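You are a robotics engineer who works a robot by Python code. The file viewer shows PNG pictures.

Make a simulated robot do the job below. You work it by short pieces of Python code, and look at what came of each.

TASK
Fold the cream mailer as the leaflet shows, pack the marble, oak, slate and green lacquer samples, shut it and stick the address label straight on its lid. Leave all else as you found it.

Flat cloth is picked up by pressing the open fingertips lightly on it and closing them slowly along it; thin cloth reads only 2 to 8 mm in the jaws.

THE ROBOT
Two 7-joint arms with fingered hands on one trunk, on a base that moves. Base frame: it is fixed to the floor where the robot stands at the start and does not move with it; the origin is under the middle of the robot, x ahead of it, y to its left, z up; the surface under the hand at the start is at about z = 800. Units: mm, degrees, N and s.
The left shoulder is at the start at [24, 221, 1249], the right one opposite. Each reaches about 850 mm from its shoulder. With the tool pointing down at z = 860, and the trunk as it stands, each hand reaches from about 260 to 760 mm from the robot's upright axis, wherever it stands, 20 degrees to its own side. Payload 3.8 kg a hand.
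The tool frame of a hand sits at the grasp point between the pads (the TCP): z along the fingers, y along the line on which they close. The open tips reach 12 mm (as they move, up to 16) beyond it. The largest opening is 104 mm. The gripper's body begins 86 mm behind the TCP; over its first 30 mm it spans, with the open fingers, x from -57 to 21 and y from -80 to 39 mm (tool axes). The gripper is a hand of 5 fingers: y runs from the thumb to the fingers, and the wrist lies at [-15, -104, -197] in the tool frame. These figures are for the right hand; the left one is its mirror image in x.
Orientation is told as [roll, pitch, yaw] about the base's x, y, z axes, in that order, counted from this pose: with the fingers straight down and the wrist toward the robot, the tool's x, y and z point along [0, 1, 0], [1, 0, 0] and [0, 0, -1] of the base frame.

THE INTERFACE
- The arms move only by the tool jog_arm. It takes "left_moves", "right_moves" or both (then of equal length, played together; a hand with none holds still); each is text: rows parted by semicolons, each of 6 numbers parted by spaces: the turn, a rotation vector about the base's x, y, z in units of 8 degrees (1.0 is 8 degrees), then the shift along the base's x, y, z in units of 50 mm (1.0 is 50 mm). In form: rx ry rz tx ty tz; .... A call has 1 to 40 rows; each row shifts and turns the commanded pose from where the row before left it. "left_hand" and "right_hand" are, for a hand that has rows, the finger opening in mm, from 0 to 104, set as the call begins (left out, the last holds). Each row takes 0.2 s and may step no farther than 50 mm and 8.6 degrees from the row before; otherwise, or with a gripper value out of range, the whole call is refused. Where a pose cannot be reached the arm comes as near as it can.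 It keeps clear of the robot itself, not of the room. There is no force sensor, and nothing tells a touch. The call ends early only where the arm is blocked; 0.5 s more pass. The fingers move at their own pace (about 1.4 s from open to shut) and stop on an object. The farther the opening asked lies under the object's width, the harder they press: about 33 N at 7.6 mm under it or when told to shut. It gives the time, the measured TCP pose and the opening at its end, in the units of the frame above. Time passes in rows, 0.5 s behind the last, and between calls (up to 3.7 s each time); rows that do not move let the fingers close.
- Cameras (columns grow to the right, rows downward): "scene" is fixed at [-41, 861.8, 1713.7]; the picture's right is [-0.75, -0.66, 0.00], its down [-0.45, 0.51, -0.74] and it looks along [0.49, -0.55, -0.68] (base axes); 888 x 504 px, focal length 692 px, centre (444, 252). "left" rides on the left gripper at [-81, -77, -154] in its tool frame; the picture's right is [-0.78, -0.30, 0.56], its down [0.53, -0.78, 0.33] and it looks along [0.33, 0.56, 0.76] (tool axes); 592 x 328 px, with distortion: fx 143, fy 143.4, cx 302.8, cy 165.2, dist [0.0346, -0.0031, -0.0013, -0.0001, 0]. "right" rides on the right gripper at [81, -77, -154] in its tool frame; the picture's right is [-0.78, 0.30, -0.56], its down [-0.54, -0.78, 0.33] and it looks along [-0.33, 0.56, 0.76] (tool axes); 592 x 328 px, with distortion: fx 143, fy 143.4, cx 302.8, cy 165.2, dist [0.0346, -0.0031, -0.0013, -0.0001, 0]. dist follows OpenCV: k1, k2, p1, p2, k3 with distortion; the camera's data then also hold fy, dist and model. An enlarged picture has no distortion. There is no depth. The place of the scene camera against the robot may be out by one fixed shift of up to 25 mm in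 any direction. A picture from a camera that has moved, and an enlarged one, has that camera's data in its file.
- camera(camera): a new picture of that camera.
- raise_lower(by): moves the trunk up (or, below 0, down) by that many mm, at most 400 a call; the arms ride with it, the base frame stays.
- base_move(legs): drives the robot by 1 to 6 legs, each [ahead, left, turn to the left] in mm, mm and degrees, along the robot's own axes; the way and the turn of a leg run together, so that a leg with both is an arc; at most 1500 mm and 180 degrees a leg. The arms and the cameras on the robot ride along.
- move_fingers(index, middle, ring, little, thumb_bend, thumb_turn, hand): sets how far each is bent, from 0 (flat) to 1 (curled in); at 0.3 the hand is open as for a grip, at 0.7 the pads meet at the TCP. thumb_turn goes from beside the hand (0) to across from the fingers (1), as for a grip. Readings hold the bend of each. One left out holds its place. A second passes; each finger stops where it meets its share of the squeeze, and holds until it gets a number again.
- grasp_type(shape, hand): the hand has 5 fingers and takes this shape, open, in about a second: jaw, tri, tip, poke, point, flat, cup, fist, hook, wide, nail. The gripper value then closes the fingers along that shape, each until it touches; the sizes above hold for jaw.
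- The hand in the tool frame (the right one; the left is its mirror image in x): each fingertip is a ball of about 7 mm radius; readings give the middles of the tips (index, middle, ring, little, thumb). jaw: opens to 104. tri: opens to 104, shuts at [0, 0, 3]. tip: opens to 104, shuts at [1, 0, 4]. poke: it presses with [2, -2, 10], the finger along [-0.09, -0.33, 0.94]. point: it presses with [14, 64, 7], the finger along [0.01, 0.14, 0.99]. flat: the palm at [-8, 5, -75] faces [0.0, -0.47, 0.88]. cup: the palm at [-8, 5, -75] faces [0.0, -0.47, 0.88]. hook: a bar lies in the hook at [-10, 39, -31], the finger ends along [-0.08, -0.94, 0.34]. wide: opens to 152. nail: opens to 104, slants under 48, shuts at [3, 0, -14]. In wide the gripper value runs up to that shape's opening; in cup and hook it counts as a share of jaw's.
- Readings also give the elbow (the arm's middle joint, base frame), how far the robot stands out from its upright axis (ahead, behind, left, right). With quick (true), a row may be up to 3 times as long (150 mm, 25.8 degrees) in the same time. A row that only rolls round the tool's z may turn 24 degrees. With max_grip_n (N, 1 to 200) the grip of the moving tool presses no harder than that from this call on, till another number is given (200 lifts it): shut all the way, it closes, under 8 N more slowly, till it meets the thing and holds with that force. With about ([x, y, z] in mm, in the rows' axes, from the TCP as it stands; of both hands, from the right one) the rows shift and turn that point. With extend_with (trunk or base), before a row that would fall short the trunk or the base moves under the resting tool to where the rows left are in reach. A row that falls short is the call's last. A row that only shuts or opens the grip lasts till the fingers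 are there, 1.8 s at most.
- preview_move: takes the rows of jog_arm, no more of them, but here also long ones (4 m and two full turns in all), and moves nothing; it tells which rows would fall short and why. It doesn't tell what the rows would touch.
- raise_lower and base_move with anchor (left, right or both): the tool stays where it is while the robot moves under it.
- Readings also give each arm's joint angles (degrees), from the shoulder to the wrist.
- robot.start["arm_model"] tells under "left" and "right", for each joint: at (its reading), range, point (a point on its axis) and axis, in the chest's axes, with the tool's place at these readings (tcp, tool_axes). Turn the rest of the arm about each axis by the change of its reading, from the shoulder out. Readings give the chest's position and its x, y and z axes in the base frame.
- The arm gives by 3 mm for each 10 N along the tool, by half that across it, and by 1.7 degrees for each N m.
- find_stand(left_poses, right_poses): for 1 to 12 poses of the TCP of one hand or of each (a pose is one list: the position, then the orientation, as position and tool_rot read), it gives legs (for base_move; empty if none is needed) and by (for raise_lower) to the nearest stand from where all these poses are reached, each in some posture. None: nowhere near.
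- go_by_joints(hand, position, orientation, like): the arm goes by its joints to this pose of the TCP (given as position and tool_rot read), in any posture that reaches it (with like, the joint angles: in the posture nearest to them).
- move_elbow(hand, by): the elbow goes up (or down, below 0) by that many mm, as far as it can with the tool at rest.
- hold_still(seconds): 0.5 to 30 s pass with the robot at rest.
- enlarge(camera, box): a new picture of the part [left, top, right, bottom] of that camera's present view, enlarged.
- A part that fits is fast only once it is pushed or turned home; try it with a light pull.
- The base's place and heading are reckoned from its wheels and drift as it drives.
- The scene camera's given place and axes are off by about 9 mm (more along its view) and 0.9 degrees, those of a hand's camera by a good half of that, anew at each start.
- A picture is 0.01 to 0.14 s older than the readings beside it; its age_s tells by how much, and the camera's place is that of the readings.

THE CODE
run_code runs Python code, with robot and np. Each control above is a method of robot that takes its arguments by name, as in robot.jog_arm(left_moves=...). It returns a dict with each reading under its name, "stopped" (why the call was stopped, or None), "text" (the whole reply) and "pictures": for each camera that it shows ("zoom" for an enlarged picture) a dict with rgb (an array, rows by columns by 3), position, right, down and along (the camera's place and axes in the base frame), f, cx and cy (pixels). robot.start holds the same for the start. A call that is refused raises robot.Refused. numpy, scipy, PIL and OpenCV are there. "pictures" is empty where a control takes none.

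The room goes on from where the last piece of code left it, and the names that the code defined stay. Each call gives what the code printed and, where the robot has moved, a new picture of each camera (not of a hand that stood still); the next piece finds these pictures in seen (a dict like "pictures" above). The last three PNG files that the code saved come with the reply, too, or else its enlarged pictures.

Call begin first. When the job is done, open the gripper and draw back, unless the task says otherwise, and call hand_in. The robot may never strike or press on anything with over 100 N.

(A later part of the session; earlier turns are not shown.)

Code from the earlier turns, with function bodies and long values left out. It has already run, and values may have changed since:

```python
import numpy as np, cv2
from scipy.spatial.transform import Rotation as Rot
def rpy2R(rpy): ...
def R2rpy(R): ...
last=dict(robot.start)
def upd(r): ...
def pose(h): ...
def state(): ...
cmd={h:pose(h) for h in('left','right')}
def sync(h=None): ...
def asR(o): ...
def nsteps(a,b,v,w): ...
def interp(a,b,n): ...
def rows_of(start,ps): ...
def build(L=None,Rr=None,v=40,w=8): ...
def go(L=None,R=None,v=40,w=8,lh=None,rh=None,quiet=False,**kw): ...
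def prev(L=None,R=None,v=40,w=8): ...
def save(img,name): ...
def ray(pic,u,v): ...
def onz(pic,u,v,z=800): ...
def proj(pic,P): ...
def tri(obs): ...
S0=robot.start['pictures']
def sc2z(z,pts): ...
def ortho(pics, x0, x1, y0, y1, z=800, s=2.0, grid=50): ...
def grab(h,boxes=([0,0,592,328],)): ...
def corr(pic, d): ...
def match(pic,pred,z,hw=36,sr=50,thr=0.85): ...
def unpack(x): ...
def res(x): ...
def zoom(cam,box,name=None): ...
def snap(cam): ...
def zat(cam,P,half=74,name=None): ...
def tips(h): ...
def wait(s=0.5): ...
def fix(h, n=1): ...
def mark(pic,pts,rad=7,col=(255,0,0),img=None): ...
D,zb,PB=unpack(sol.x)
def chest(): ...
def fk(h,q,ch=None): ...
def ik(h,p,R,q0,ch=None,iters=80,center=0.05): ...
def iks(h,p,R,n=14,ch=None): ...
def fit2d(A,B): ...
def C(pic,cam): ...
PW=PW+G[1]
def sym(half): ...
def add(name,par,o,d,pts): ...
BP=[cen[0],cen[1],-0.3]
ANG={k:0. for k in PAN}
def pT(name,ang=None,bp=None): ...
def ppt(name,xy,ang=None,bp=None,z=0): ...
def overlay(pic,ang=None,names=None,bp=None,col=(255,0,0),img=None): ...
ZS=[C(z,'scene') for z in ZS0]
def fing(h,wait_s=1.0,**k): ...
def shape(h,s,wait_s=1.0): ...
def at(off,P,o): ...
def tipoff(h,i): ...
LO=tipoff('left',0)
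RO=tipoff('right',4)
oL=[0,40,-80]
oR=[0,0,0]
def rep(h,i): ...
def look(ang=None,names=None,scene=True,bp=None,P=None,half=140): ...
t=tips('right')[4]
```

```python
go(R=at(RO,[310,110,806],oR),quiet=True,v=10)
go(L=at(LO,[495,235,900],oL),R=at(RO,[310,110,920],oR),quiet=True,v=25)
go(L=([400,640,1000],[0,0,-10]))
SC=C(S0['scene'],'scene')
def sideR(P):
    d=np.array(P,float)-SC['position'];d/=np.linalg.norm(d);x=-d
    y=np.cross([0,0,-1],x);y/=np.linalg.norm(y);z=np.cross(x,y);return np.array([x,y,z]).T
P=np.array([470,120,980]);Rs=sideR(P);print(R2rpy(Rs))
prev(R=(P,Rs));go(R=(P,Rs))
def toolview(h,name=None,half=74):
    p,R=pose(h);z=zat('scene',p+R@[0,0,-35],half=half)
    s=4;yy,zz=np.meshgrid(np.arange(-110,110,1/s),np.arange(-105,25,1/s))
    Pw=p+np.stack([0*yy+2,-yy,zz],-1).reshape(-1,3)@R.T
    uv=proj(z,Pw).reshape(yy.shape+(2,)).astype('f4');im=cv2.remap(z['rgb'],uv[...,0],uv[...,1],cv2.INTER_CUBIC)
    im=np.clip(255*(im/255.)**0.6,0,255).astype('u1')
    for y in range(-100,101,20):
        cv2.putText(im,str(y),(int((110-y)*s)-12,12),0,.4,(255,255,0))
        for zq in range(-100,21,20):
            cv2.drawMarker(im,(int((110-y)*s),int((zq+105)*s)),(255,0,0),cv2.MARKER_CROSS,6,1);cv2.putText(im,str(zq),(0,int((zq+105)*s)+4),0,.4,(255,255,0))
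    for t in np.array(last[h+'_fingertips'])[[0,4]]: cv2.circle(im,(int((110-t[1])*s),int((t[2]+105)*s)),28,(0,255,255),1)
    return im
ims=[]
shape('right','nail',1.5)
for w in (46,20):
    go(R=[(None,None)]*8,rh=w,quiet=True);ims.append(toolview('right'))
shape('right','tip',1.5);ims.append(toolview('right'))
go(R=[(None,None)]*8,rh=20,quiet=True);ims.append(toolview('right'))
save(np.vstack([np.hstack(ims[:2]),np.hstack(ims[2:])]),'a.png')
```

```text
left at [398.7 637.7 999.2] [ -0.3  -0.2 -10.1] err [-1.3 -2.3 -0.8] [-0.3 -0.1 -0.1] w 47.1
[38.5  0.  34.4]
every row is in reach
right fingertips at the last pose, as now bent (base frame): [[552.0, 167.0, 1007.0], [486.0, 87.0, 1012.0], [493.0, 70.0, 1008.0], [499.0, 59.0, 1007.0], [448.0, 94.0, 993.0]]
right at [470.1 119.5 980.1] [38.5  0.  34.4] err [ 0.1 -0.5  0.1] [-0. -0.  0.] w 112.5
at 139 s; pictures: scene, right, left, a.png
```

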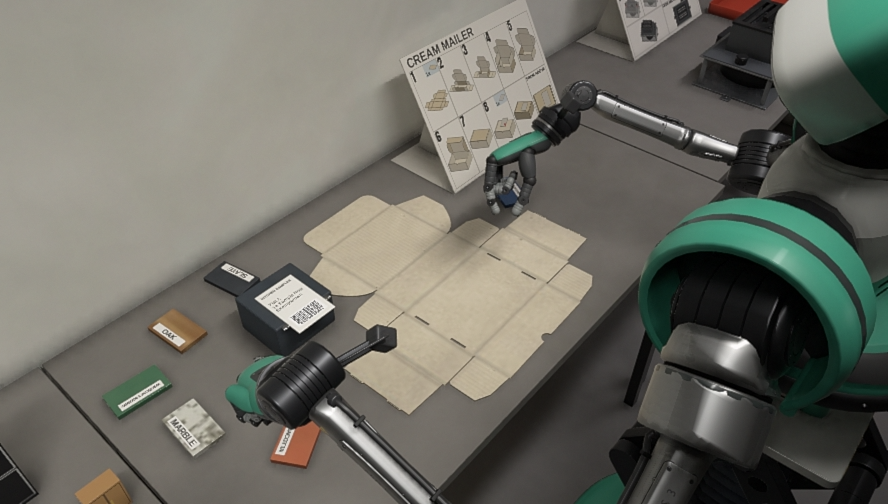

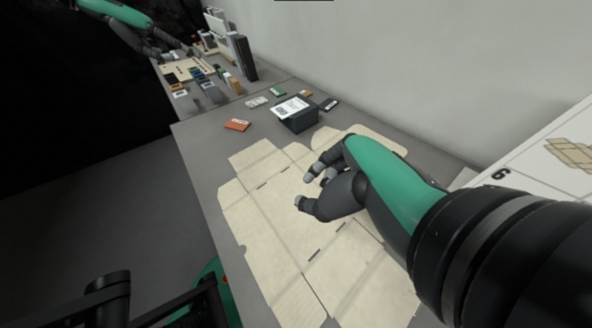

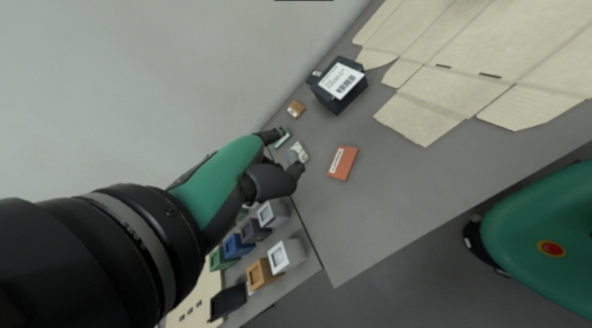

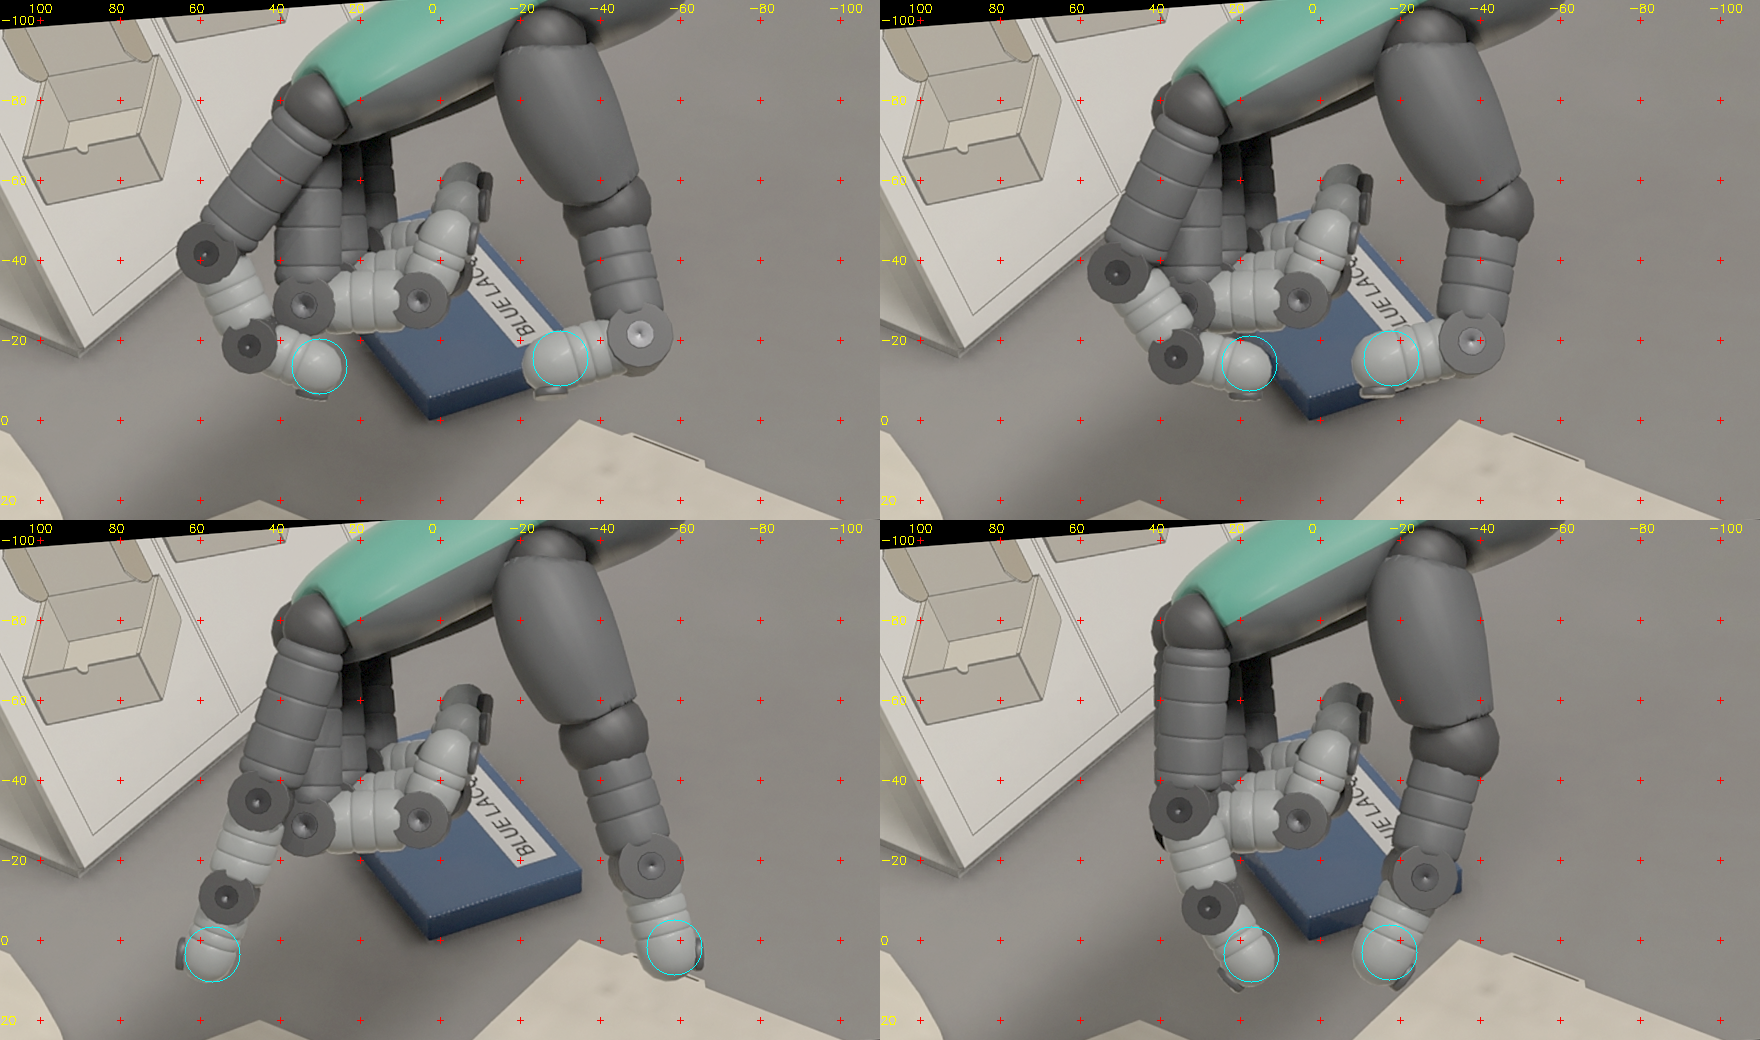

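```python
BP0=list(BP)
def borth(pic,bp,x0,x1,y0,y1,s=2,z=None):
    M=pT('base',ANG,bp); q=dict(pic); Rm=M[:3,:3]
    q['position']=Rm.T@(np.array(pic['position'])-M[:3,3])
    for k in('right','down','along'): q[k]=Rm.T@np.array(pic[k])
    return ortho(q,x0,x1,y0,y1,z=0 if z is None else z,s=s,grid=0)
ZT=803.3
TB=np.zeros((1280,1280,3),np.uint8)
for z in ZS:
    im=borth(z,BP0,-200,440,-320,320); m=im.sum(2)>0; TB[m]=im[m]
TBg=cv2.GaussianBlur(cv2.cvtColor(TB,cv2.COLOR_RGB2GRAY).astype('f4'),(0,0),1.0)
FB=(PW-np.r_[BP0[:2],zb])@Rot.from_euler('z',BP0[2],degrees=True).as_matrix(); FB=np.round(FB[:,:2])
def locate(pics,idx=None,sr=25,thr=0.8,hw=16,setit=True,it=2):
    bp=list(BP)
    for k in range(it):
        A=[];B=[];I=[]
        for pic in pics:
            for i in (idx if idx is not None else range(len(FB))):
                c=FB[i];rr=hw+sr
                W=ppt('base',c,ANG,bp)[0];uv=proj(pic,W)[0];h,w=pic['rgb'].shape[:2]
                if not(10<uv[0]<w-10 and 10<uv[1]<h-10) or (W-pic['position'])@pic['along']<20: continue
                hx=hw+(6 if i<4 else 0); hy=(8 if i<4 else hw)
                g=cv2.cvtColor(borth(pic,bp,c[0]-hx-sr,c[0]+hx+sr+1e-6,c[1]-hy-sr,c[1]+hy+sr+1e-6),cv2.COLOR_RGB2GRAY).astype('f4')
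                u=int((320-c[1])*2);v=int((440-c[0])*2);t=TBg[v-2*hx:v+2*hx,u-2*hy:u+2*hy]
                m=cv2.matchTemplate(g,t,cv2.TM_CCOEFF_NORMED);_,mx,_,(a,b)=cv2.minMaxLoc(m)
                if mx<thr: continue
                A.append(c);B.append(ppt('base',[c[0]+sr-b/2,c[1]+sr-a/2],ANG,bp)[0,:2]);I.append(i)
        A=np.array(A);B=np.array(B);I=np.array(I)
        if len(set(I))<2: print('too few',I);return None
        for j in range(len(A)):
            R2,t2,th=fit2d(A,B);e=np.linalg.norm(A@R2.T+t2-B,axis=1)
            if e.max()<2.5 or len(A)<=2: break
            keep=np.arange(len(A))!=e.argmax();A,B,I=A[keep],B[keep],I[keep]
        bp=[t2[0],t2[1],th];sr=min(sr,10)
    print('blank',np.array(bp),'n',I,'err',e.max().round(1))
    if setit: BP[:]=bp
    return bp
locate([zoom('scene',[280,170,620,430])],sr=30)
```

```text
blank [480.2 175.9   2.1] n [ 0  1  2  3  4  5  6  7  8  9 10 11 12 14 15 16 17 18 19 20 21 22 23] err 0.6
at 139 s; pictures: 229_zoom.png
```

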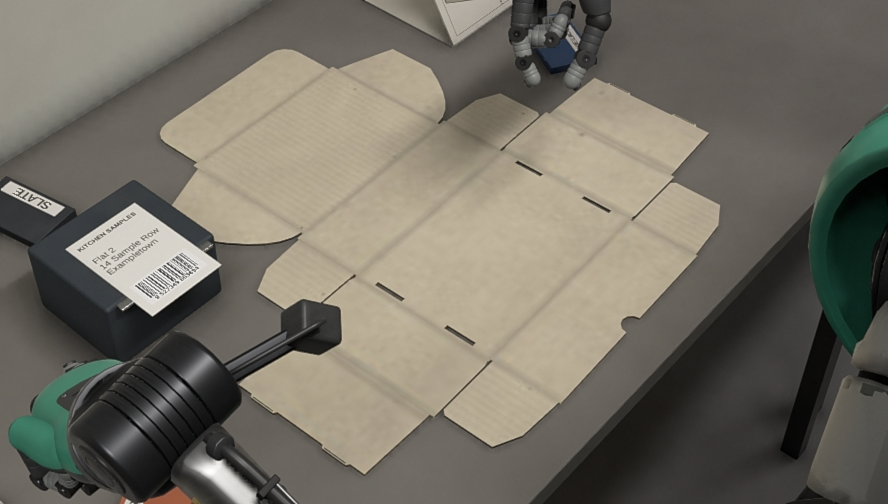

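```python
shape('right','jaw',0); go(R=([485,185,880],[0,0,2]),rh=104); wait(1.0)
print(last['right_fingertips'])
go(R=([485,185,820],[0,0,2]),v=20)
for z in (813,810,808):
    go(R=([485,185,z],[0,0,2]),v=5,quiet=True); print(z,pose('right')[0],tips('right')[:,2],last['right_bend'])
go(R=([445,183,808],[0,0,1]),v=8); print(tips('right')[:,2],last['right_bend'])
BP[0]-=40;BP[2]-=1
locate([zoom('scene',[300,170,640,430])],sr=40)
```

```text
right at [484.1 185.9 880.1] [-0.2 -0.2  2. ] err [-0.9  0.9  0.1] [-0.2 -0.2 -0. ] w 103.2
[[5.8, 59.0, 3.0], [-11.3, 59.0, 4.2], [-26.7, 60.1, -0.1], [-42.9, 57.3, -18.4], [0.0, -59.5, 1.2]]
right at [483.9 185.1 821.8] [ 0.  -0.1  2. ] err [-1.1  0.1  1.8] [ 0.  -0.1  0. ] w 103.2
813 [483.6 183.1 814.2] [811.3 811.4 814.4 832.7 812.9] [0.3, 0.3, 0.3, 0.3, 0.3, 0.97]
810 [483.6 183.5 813.7] [811.1 811.2 814.2 832.4 812.1] [0.3, 0.3, 0.3, 0.3, 0.3, 0.97]
808 [483.6 183.3 813.7] [811.6 810.2 814.7 832.9 811.6] [0.3, 0.3, 0.3, 0.3, 0.3, 0.97]
right at [445.8 184.4 811.6] [-0.1 -1.4  0.9] err [0.8 1.4 3.6] [-0.1 -1.4 -0.1] w 99.1
[810.  809.  813.2 831.5 808. ] [0.3, 0.29, 0.3, 0.3, 0.34, 0.97]
blank [480.1 175.9   2.1] n [ 0  1  4  5  6  7  9 10 11 12 14 15 17 18 19 20 21 22 23] err 0.7
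at 148 s; pictures: scene, right, 238_zoom.png
```

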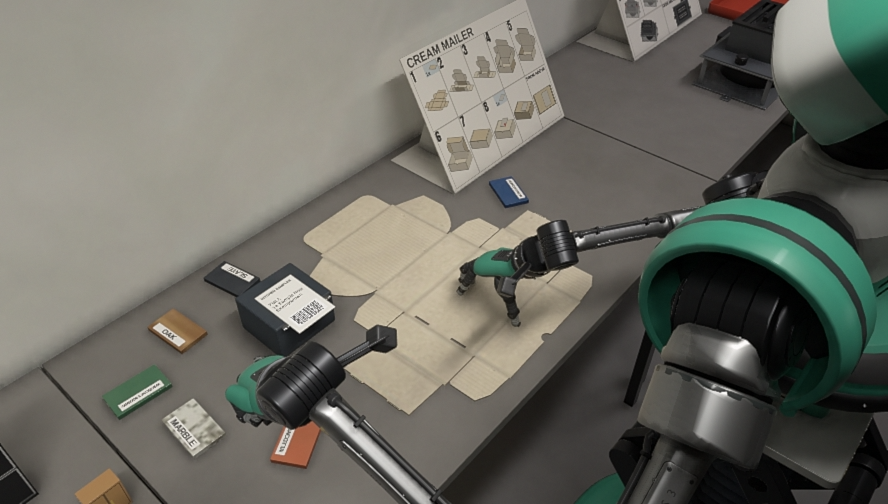

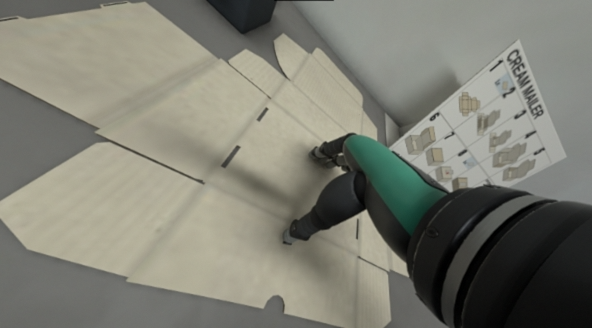

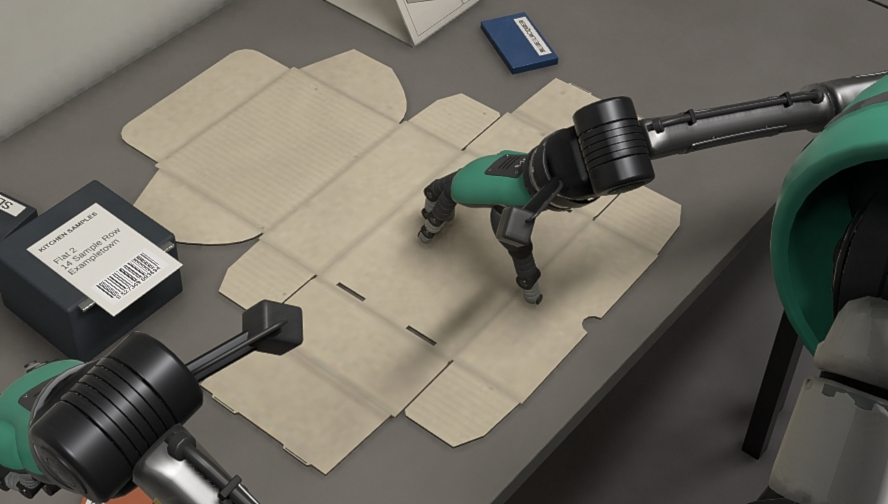

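```python
go(R=([440,183,870],[0,0,1]),v=25,quiet=True)
go(R=([370,60,880],[0,0,2]),quiet=True)
shape('left','jaw',0); shape('right','nail',1.5); go(R=[(None,None)]*8,rh=46,quiet=True)
fing('right',index=1.0,wait_s=1.5)
RO=tipoff('right',4)
def bw(x,y,z):  # blank coordinates -> world, z absolute
    p=ppt('base',[x,y])[0];p[2]=z;return p
oR=[0,8,BP[2]]; oL=[0,0,-88]
go(L=[([480,330,950],[0,0,-60]),(bw(32,48,830),oL)],R=at(RO,bw(-172,-76,830),oR),lh=104)
for z in (816,812,809):
    go(L=(bw(32,48,z),oL),v=6,quiet=True); print(z,pose('left')[0],last['left_tool_rot'],tips('left')[:,2])
for z in (814,810,808):
    go(R=at(RO,bw(-168,-76,z),oR),v=6,quiet=True); rep('right',4)
t=tips('right')[4]; save(np.vstack([zat('right',t,half=50)['rgb'],zat('left',t,half=50)['rgb']]),'a.png'); save(zat('scene',t)['rgb'],'b.png')
state()
```

```text
right [1.0, 0.93, 0.95, 0.96, 0.4, 1.0] [[6.1, -5.4, -57.6], [-9.1, -2.8, -46.7], [-24.6, -6.8, -54.8], [-36.9, -8.3, -62.0], [1.2, -30.3, -14.5]]
left at [511.6 222.4 828.8] [ -0.2   0.  -88.1] err [ 1.3 -2.6 -1.2] [-0.   0.2 -0.1] w 99.4
right at [338.4  91.9 812.7] [-0.2  7.8  2.1] err [-0.6 -1.5  1.3] [-0.2 -0.2  0. ] w 35.1
816 [511.9 221.4 816.1] [-0.1, 0.0, -87.9] [813.6 812.1 816.  833.8 814.8]
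812 [511.5 223.3 813.6] [0.0, -0.4, -87.9] [811.5 810.  813.9 831.8 811.9]
809 [512.3 221.7 813.7] [0.4, -0.7, -88.1] [811.9 811.7 814.5 832.5 811.2]
right tip [313.   93.1 816.1] tcp err [-1.9 -0.7  2.2] rot [-0.2, 7.8, 2.1] off [1.2, -30.3, -14.5] [1.0, 0.93, 0.95, 0.96, 0.4, 1.0]
right tip [312.5  91.9 809.6] tcp err [-2.4 -1.9 -0.3] rot [-0.2, 7.8, 2.1] off [1.2, -30.3, -14.5] [1.0, 0.93, 0.95, 0.96, 0.4, 1.0]
right tip [312.4  92.7 807.6] tcp err [-2.5 -1.1 -0.2] rot [-0.2, 7.7, 2.1] off [1.2, -30.3, -14.5] [1.0, 0.93, 0.95, 0.96, 0.4, 1.0]
left [511.2, 221.5, 812.6] [0.5, -0.9, -88.1] w 103.9 jaw J [40.1, 17.1, -37.8, 65.7, 68.5, -73.4, -69.0] el [215.8, 451.2, 1037.5]
right [340.5, 92.5, 789.2] [-0.2, 7.7, 2.1] w 35.1 fingers J [17.2, 36.2, -59.2, 118.2, 4.6, -78.9, 62.7] el [103.6, -210.4, 1011.6]
t 167.3 base [3.7, 158.4, -0.1] chest [-16.0, 163.0, 1249.8] stopped None
at 167 s; pictures: scene, right, left, a.png, b.png
```

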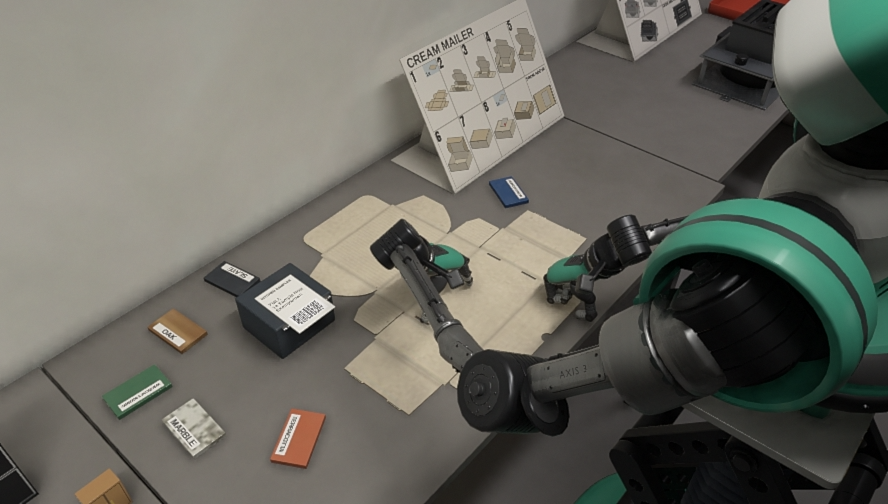

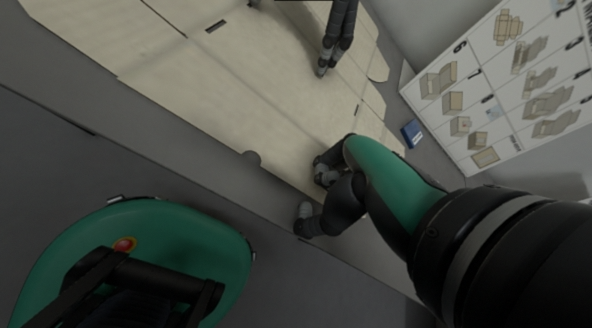

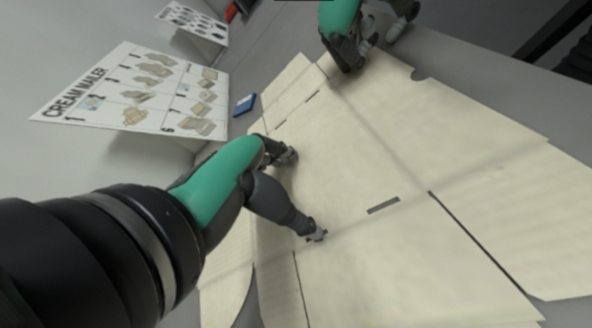

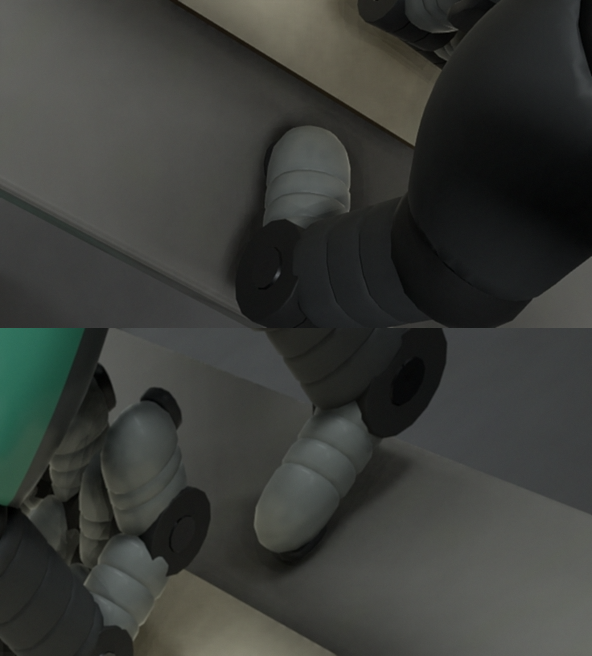

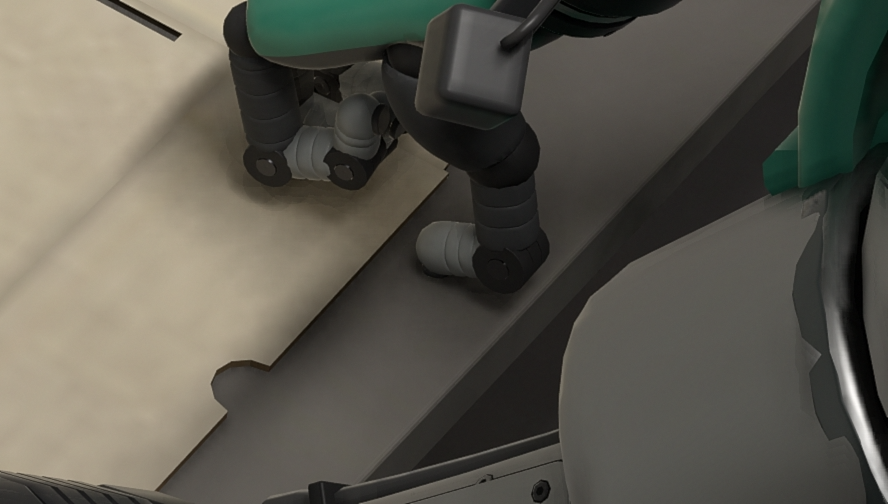

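```python
def closeup(h,i,half=40):
    t=tips(h)[i]; ims=[zat('right',t,half=half)['rgb'],zat('left',t,half=half)['rgb'],cv2.resize(zat('scene',t,half=50)['rgb'],(592,328))]
    return np.clip(255*(np.hstack(ims)/255.)**0.7,0,255).astype('u1')
ims=[]
for x in (-160,-156,-152,-149):
    go(R=at(RO,bw(x,-76,806),oR),v=3,quiet=True); rep('right',4); ims.append(closeup('right',4))
save(np.vstack(ims),'a.png')
locate([zoom('scene',[300,170,640,430])],sr=15,setit=False)
```

```text
right tip [320.8  93.  809. ] tcp err [-2.1 -1.1  3.1] rot [-0.2, 7.8, 2.1] off [1.2, -30.3, -14.5] [1.0, 0.93, 0.95, 0.96, 0.4, 1.0]
right tip [324.8  94.3 810. ] tcp err [-1.5 -0.   2.9] rot [-0.2, 7.9, 1.9] off [1.2, -31.1, -15.6] [1.0, 0.93, 0.95, 0.96, 0.4, 1.0]
right tip [326.1  94.1 808.7] tcp err [-3.8 -0.6  2.8] rot [-0.2, 8.0, 1.9] off [1.4, -31.4, -14.3] [1.0, 0.93, 0.95, 0.96, 0.39, 1.0]
right tip [328.   94.9 808.2] tcp err [-4.2 -0.1  2.9] rot [0.0, 8.0, 2.1] off [1.8, -32.0, -13.6] [1.0, 0.93, 0.95, 0.96, 0.38, 1.0]
blank [482.1 175.7   2.2] n [ 2  4  5  6  7  9 11 13 14 15 17 18 19 20 21 22 23] err 0.6
at 171 s; pictures: scene, right, a.png
```

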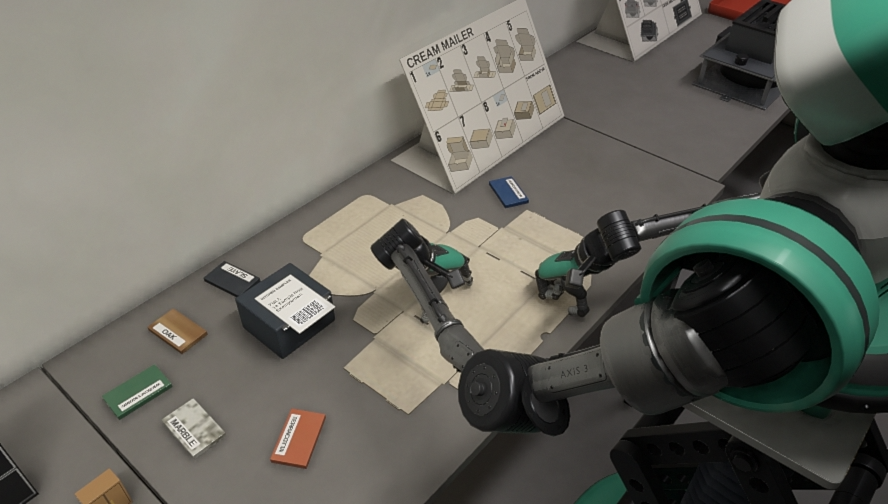

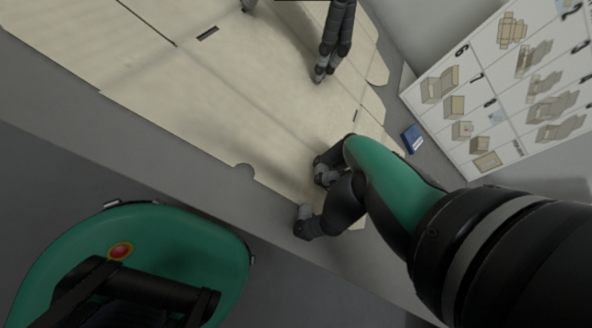

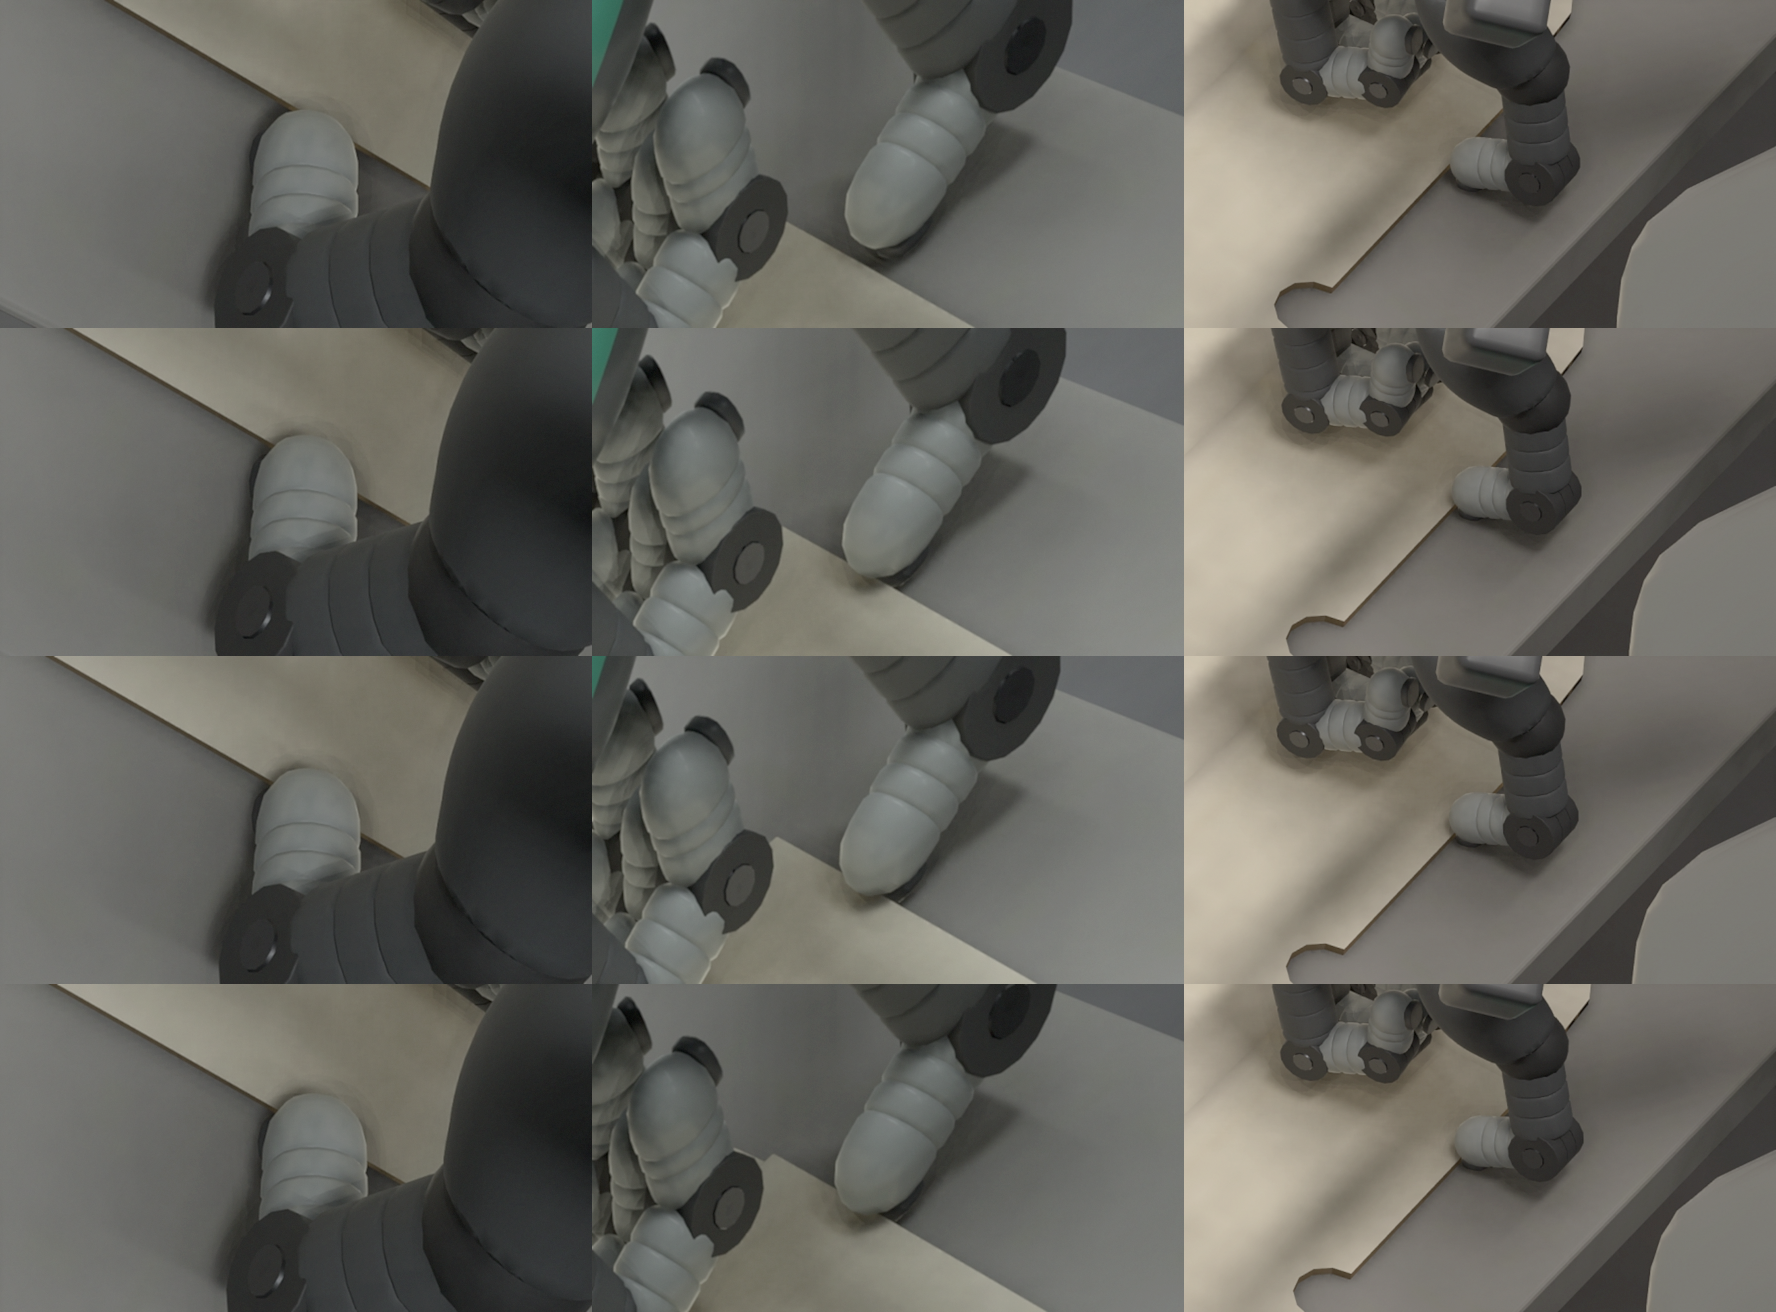

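```python
ims=[]
for ths in ((2,4,6),(9,12,15),(19,23,27)):
    go(R=[at(RO,bw(-75-74*np.cos(np.radians(t)),-76,806.5+74*np.sin(np.radians(t))),oR) for t in ths],v=4,quiet=True); rep('right',4); ims.append(closeup('right',4,60))
save(np.vstack(ims),'a.png')
```

```text
right tip [329.3  92.7 814.3] tcp err [-3.2 -2.4  0.8] rot [-0.3, 7.7, 2.0] off [1.8, -32.0, -13.6] [1.0, 0.93, 0.95, 0.96, 0.39, 1.0]
right tip [334.8  90.7 828.4] tcp err [-0.6 -3.5  2.2] rot [-0.2, 7.7, 2.0] off [0.8, -31.4, -15.0] [1.0, 0.93, 0.95, 0.96, 0.4, 1.0]
right tip [339.   92.3 843.2] tcp err [-2.  -2.1  2.6] rot [-0.2, 7.7, 2.0] off [0.8, -31.4, -15.0] [1.0, 0.93, 0.95, 0.96, 0.4, 1.0]
at 175 s; pictures: scene, right, a.png
```

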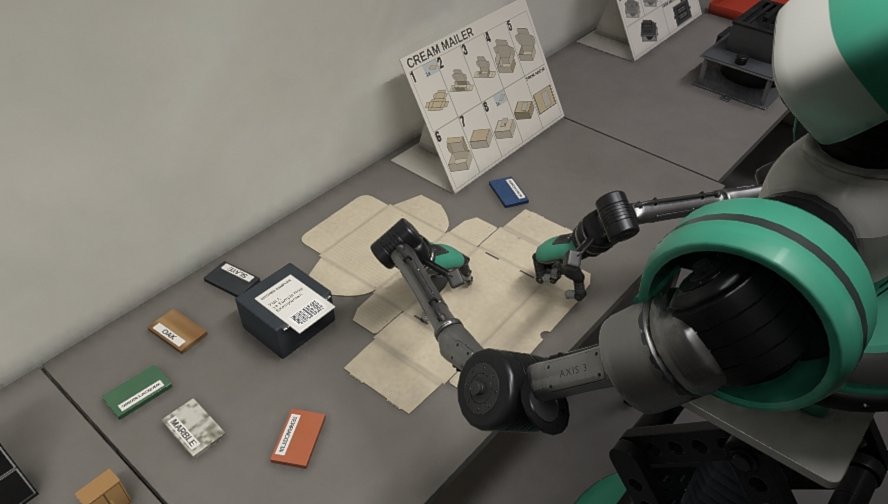

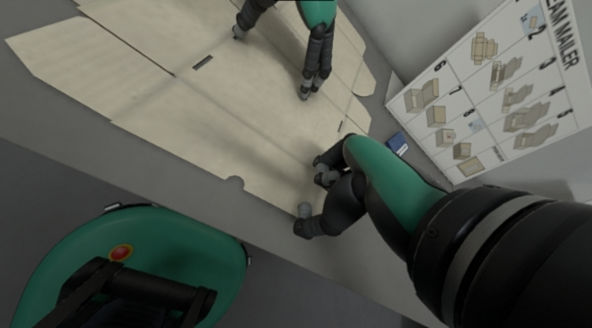

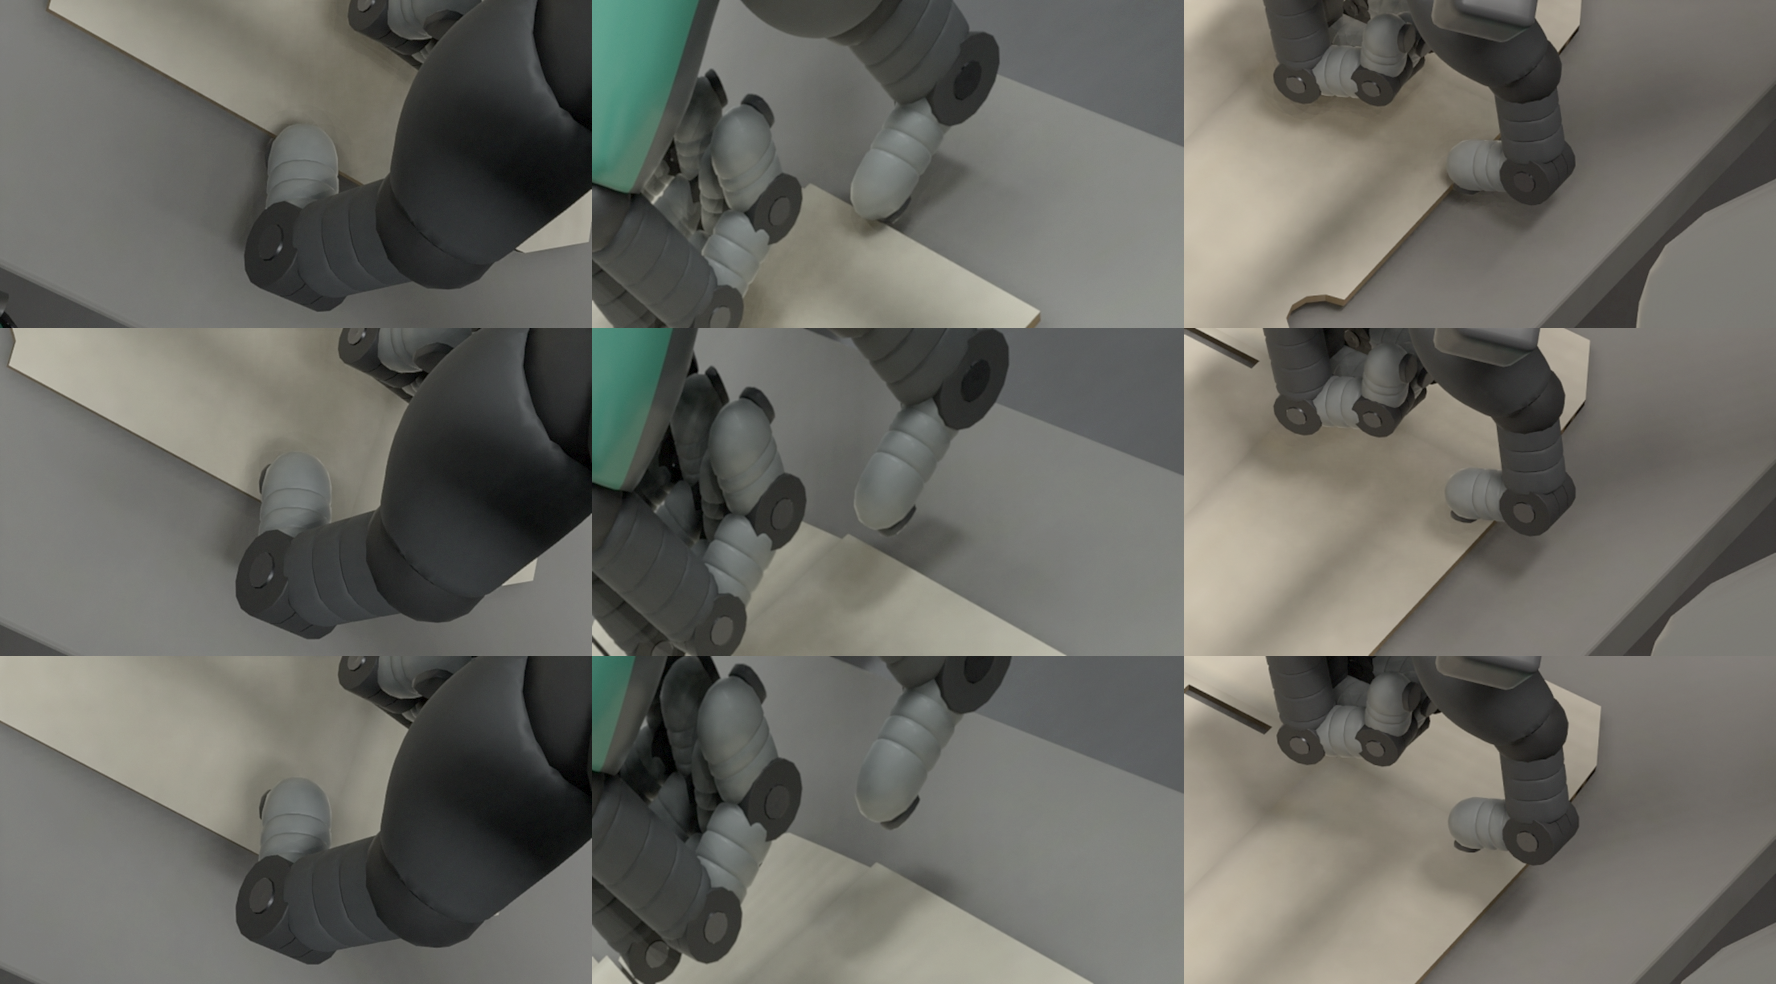

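```python
locate([zoom('scene',[300,170,640,430])],sr=15)
NO=RO+[0,6.5,8]   # nail's front edge
yaw=BP[2]
go(R=[at(NO,bw(-165,-76,825),[0,2,yaw]),at(NO,bw(-162,-76,805),[0,2,yaw])],v=15,quiet=True)
go(R=at(NO,bw(-160,-76,798.5),[0,2,yaw]),v=3,quiet=True); rep('right',4)
go(R=at(NO,bw(-143,-76,798.5),[0,2,yaw]),v=3,quiet=True); rep('right',4)
ims=[closeup('right',4,60)]
def arcF(t,r): return bw(-76-r*np.cos(np.radians(t)),-76,799.5+r*np.sin(np.radians(t)))
for seq in ([(1.5,-3),(3,-9),(5,-15),(8,-20)],[(12,-22),(16,-22),(20,-22)]):
    go(R=[at(NO,arcF(t,67.5),[0,p,yaw]) for t,p in seq],v=4,w=5,quiet=True); rep('right',4); ims.append(closeup('right',4,60))
save(np.vstack(ims),'a.png')
```

```text
blank [483.6 175.4   2.7] n [ 2  4  5  6  7  9 11 13 14 15 17 18 19 20 21 22 23] err 1.0
right tip [319.9  88.1 809.2] tcp err [-0.1 -3.2  1.9] rot [0.0, 2.0, 2.7] off [0.8, -31.4, -15.0] [1.0, 0.93, 0.95, 0.96, 0.4, 1.0]
right tip [332.9  90.1 808.4] tcp err [-3.4 -2.   2.2] rot [0.0, 2.1, 2.8] off [0.8, -32.1, -13.8] [1.0, 0.93, 0.95, 0.96, 0.38, 1.0]
right tip [333.8  90.6 814.5] tcp err [-1.5 -1.8 -0.1] rot [0.1, -20.4, 2.8] off [1.3, -30.4, -15.2] [1.0, 0.93, 0.95, 0.96, 0.4, 1.0]
right tip [336.7  90.5 829.5] tcp err [-1.8 -2.2  1.4] rot [-0.1, -22.2, 2.8] off [1.3, -30.4, -15.2] [1.0, 0.93, 0.95, 0.96, 0.4, 1.0]
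at 183 s; pictures: scene, right, a.png
```

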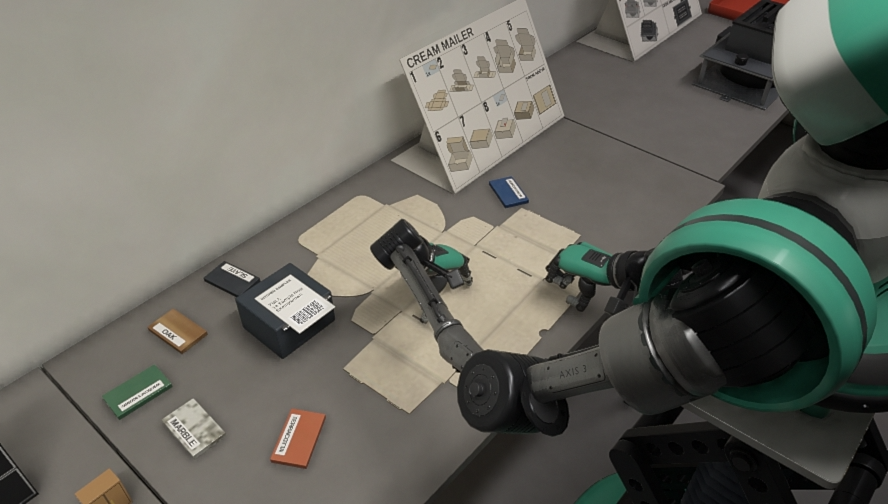

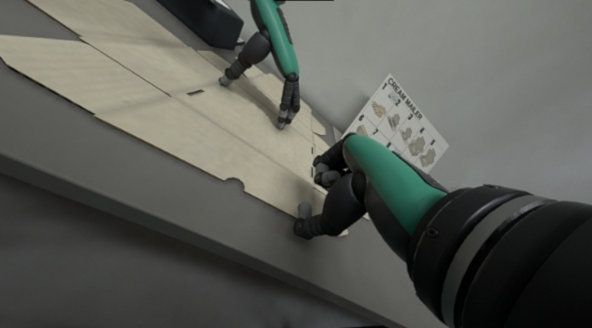

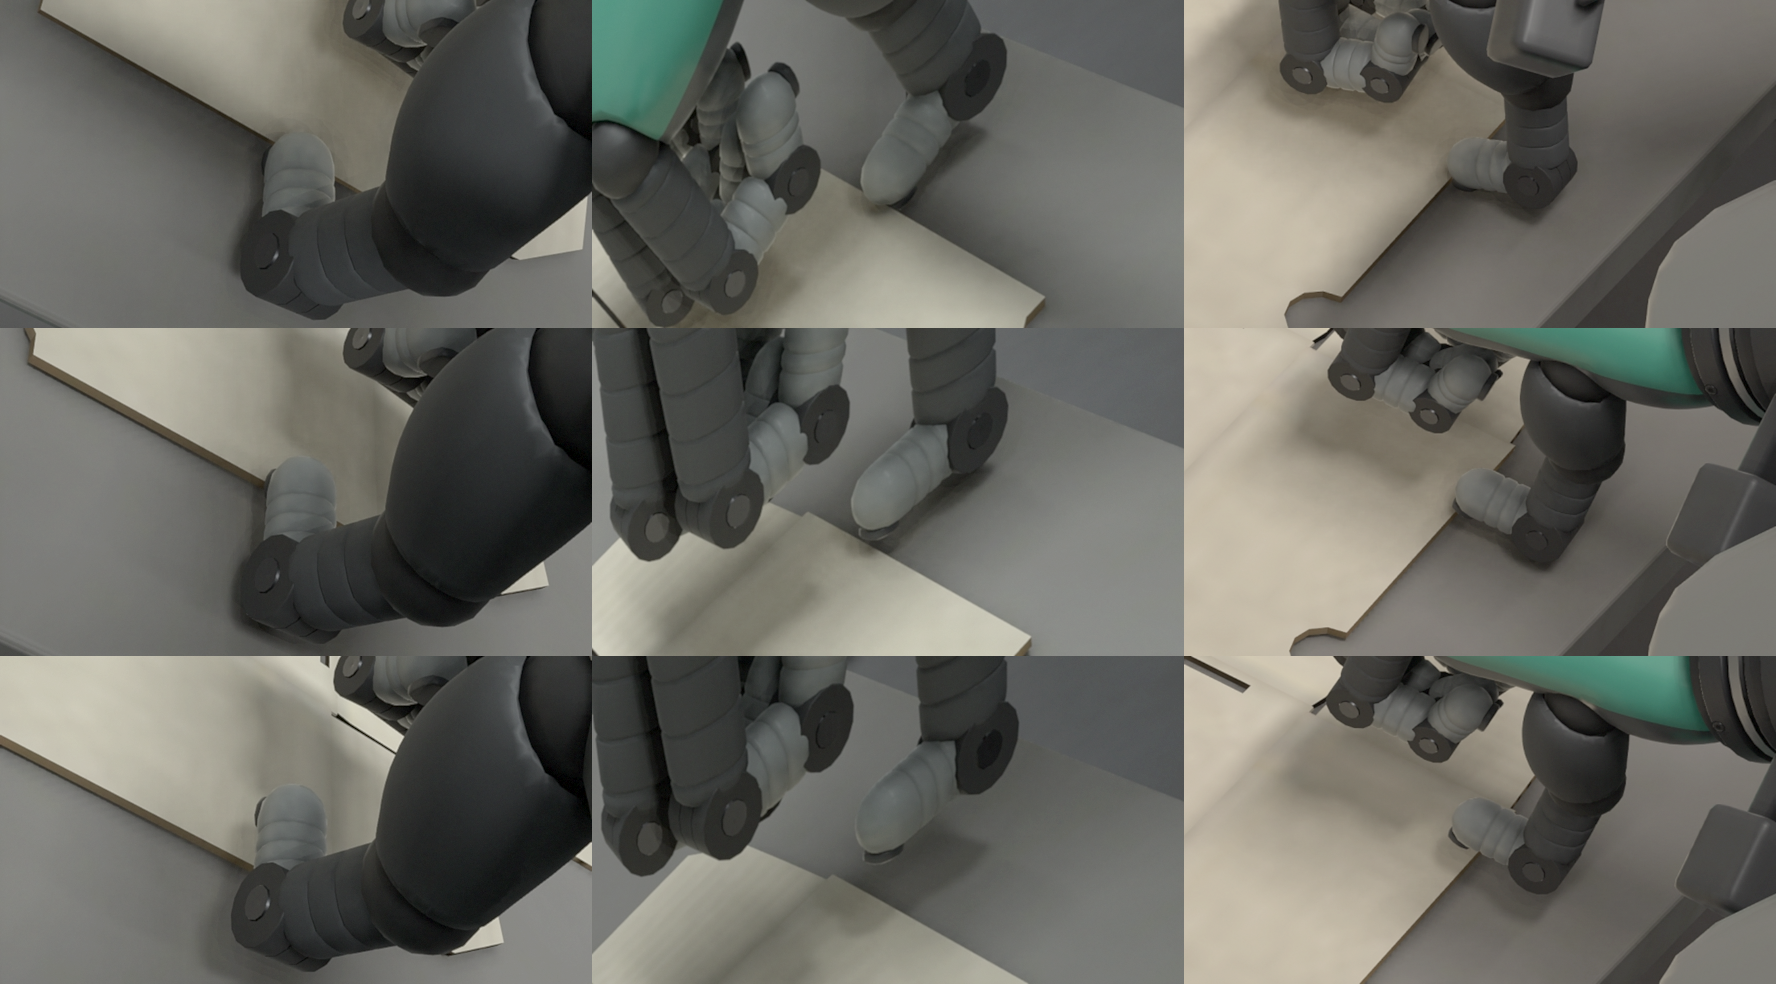

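```python
go(L=(cmd['left'][0]+[0,0,70],None),R=(cmd['right'][0]+[0,0,70],[0,0,2]),v=25,quiet=True)
shape('left','tip',0);shape('right','tip',0)
go(L=([430,480,920],[0,8,0]),R=([450,-30,900],[0,8,0]),lh=104,rh=104); wait(1.0)
locate([zoom('scene',[280,170,620,430])],sr=15)
print(last['left_fingertips'],last['right_fingertips'])
LO=tipoff('left',0);RO=tipoff('right',0)
print(bw(90,205,809),bw(90,-200,809))
go(L=at(LO,bw(92,205,835),[0,8,0]),R=at(RO,bw(92,-200,835),[0,8,0]),v=25)
look()
```

```text
left at [430.3 479.4 917.1] [ 0.2  7.9 -0.1] err [ 0.3 -0.6 -2.9] [ 0.2 -0.1 -0.1] w 104.0
right at [448.6 -29.6 898.5] [0.2 7.5 0.1] err [-1.4  0.4 -1.5] [ 0.2 -0.5  0.1] w 97.5
blank [487.8 175.8   3.6] n [ 1  2  3  4  6  7  8 10 11 12 15 16 17 18 19 20 21 23] err 1.0
[[-1.0, 57.8, 2.1], [9.1, -4.1, -47.0], [24.9, -7.4, -55.0], [35.9, -8.3, -62.4], [-1.1, -60.5, 1.6]] [[0.1, 58.9, 2.5], [-9.1, -2.8, -46.7], [-24.6, -6.8, -54.8], [-36.9, -8.3, -62.0], [-0.6, -60.2, 2.1]]
[564.9 386.  809. ] [590.1 -18.2 809. ]
left at [511.4 383.8 841.4] [ 0.2  8.  -0.2] err [ 1.5 -3.4 -3.7] [ 0.2 -0.  -0.2] w 104.0
right at [531.5 -18.1 846.2] [0.2 7.9 0.1] err [-2.6  0.1  0.5] [ 0.2 -0.1  0.1] w 97.5
at 194 s; pictures: scene, right, left, a.png, b.png
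```

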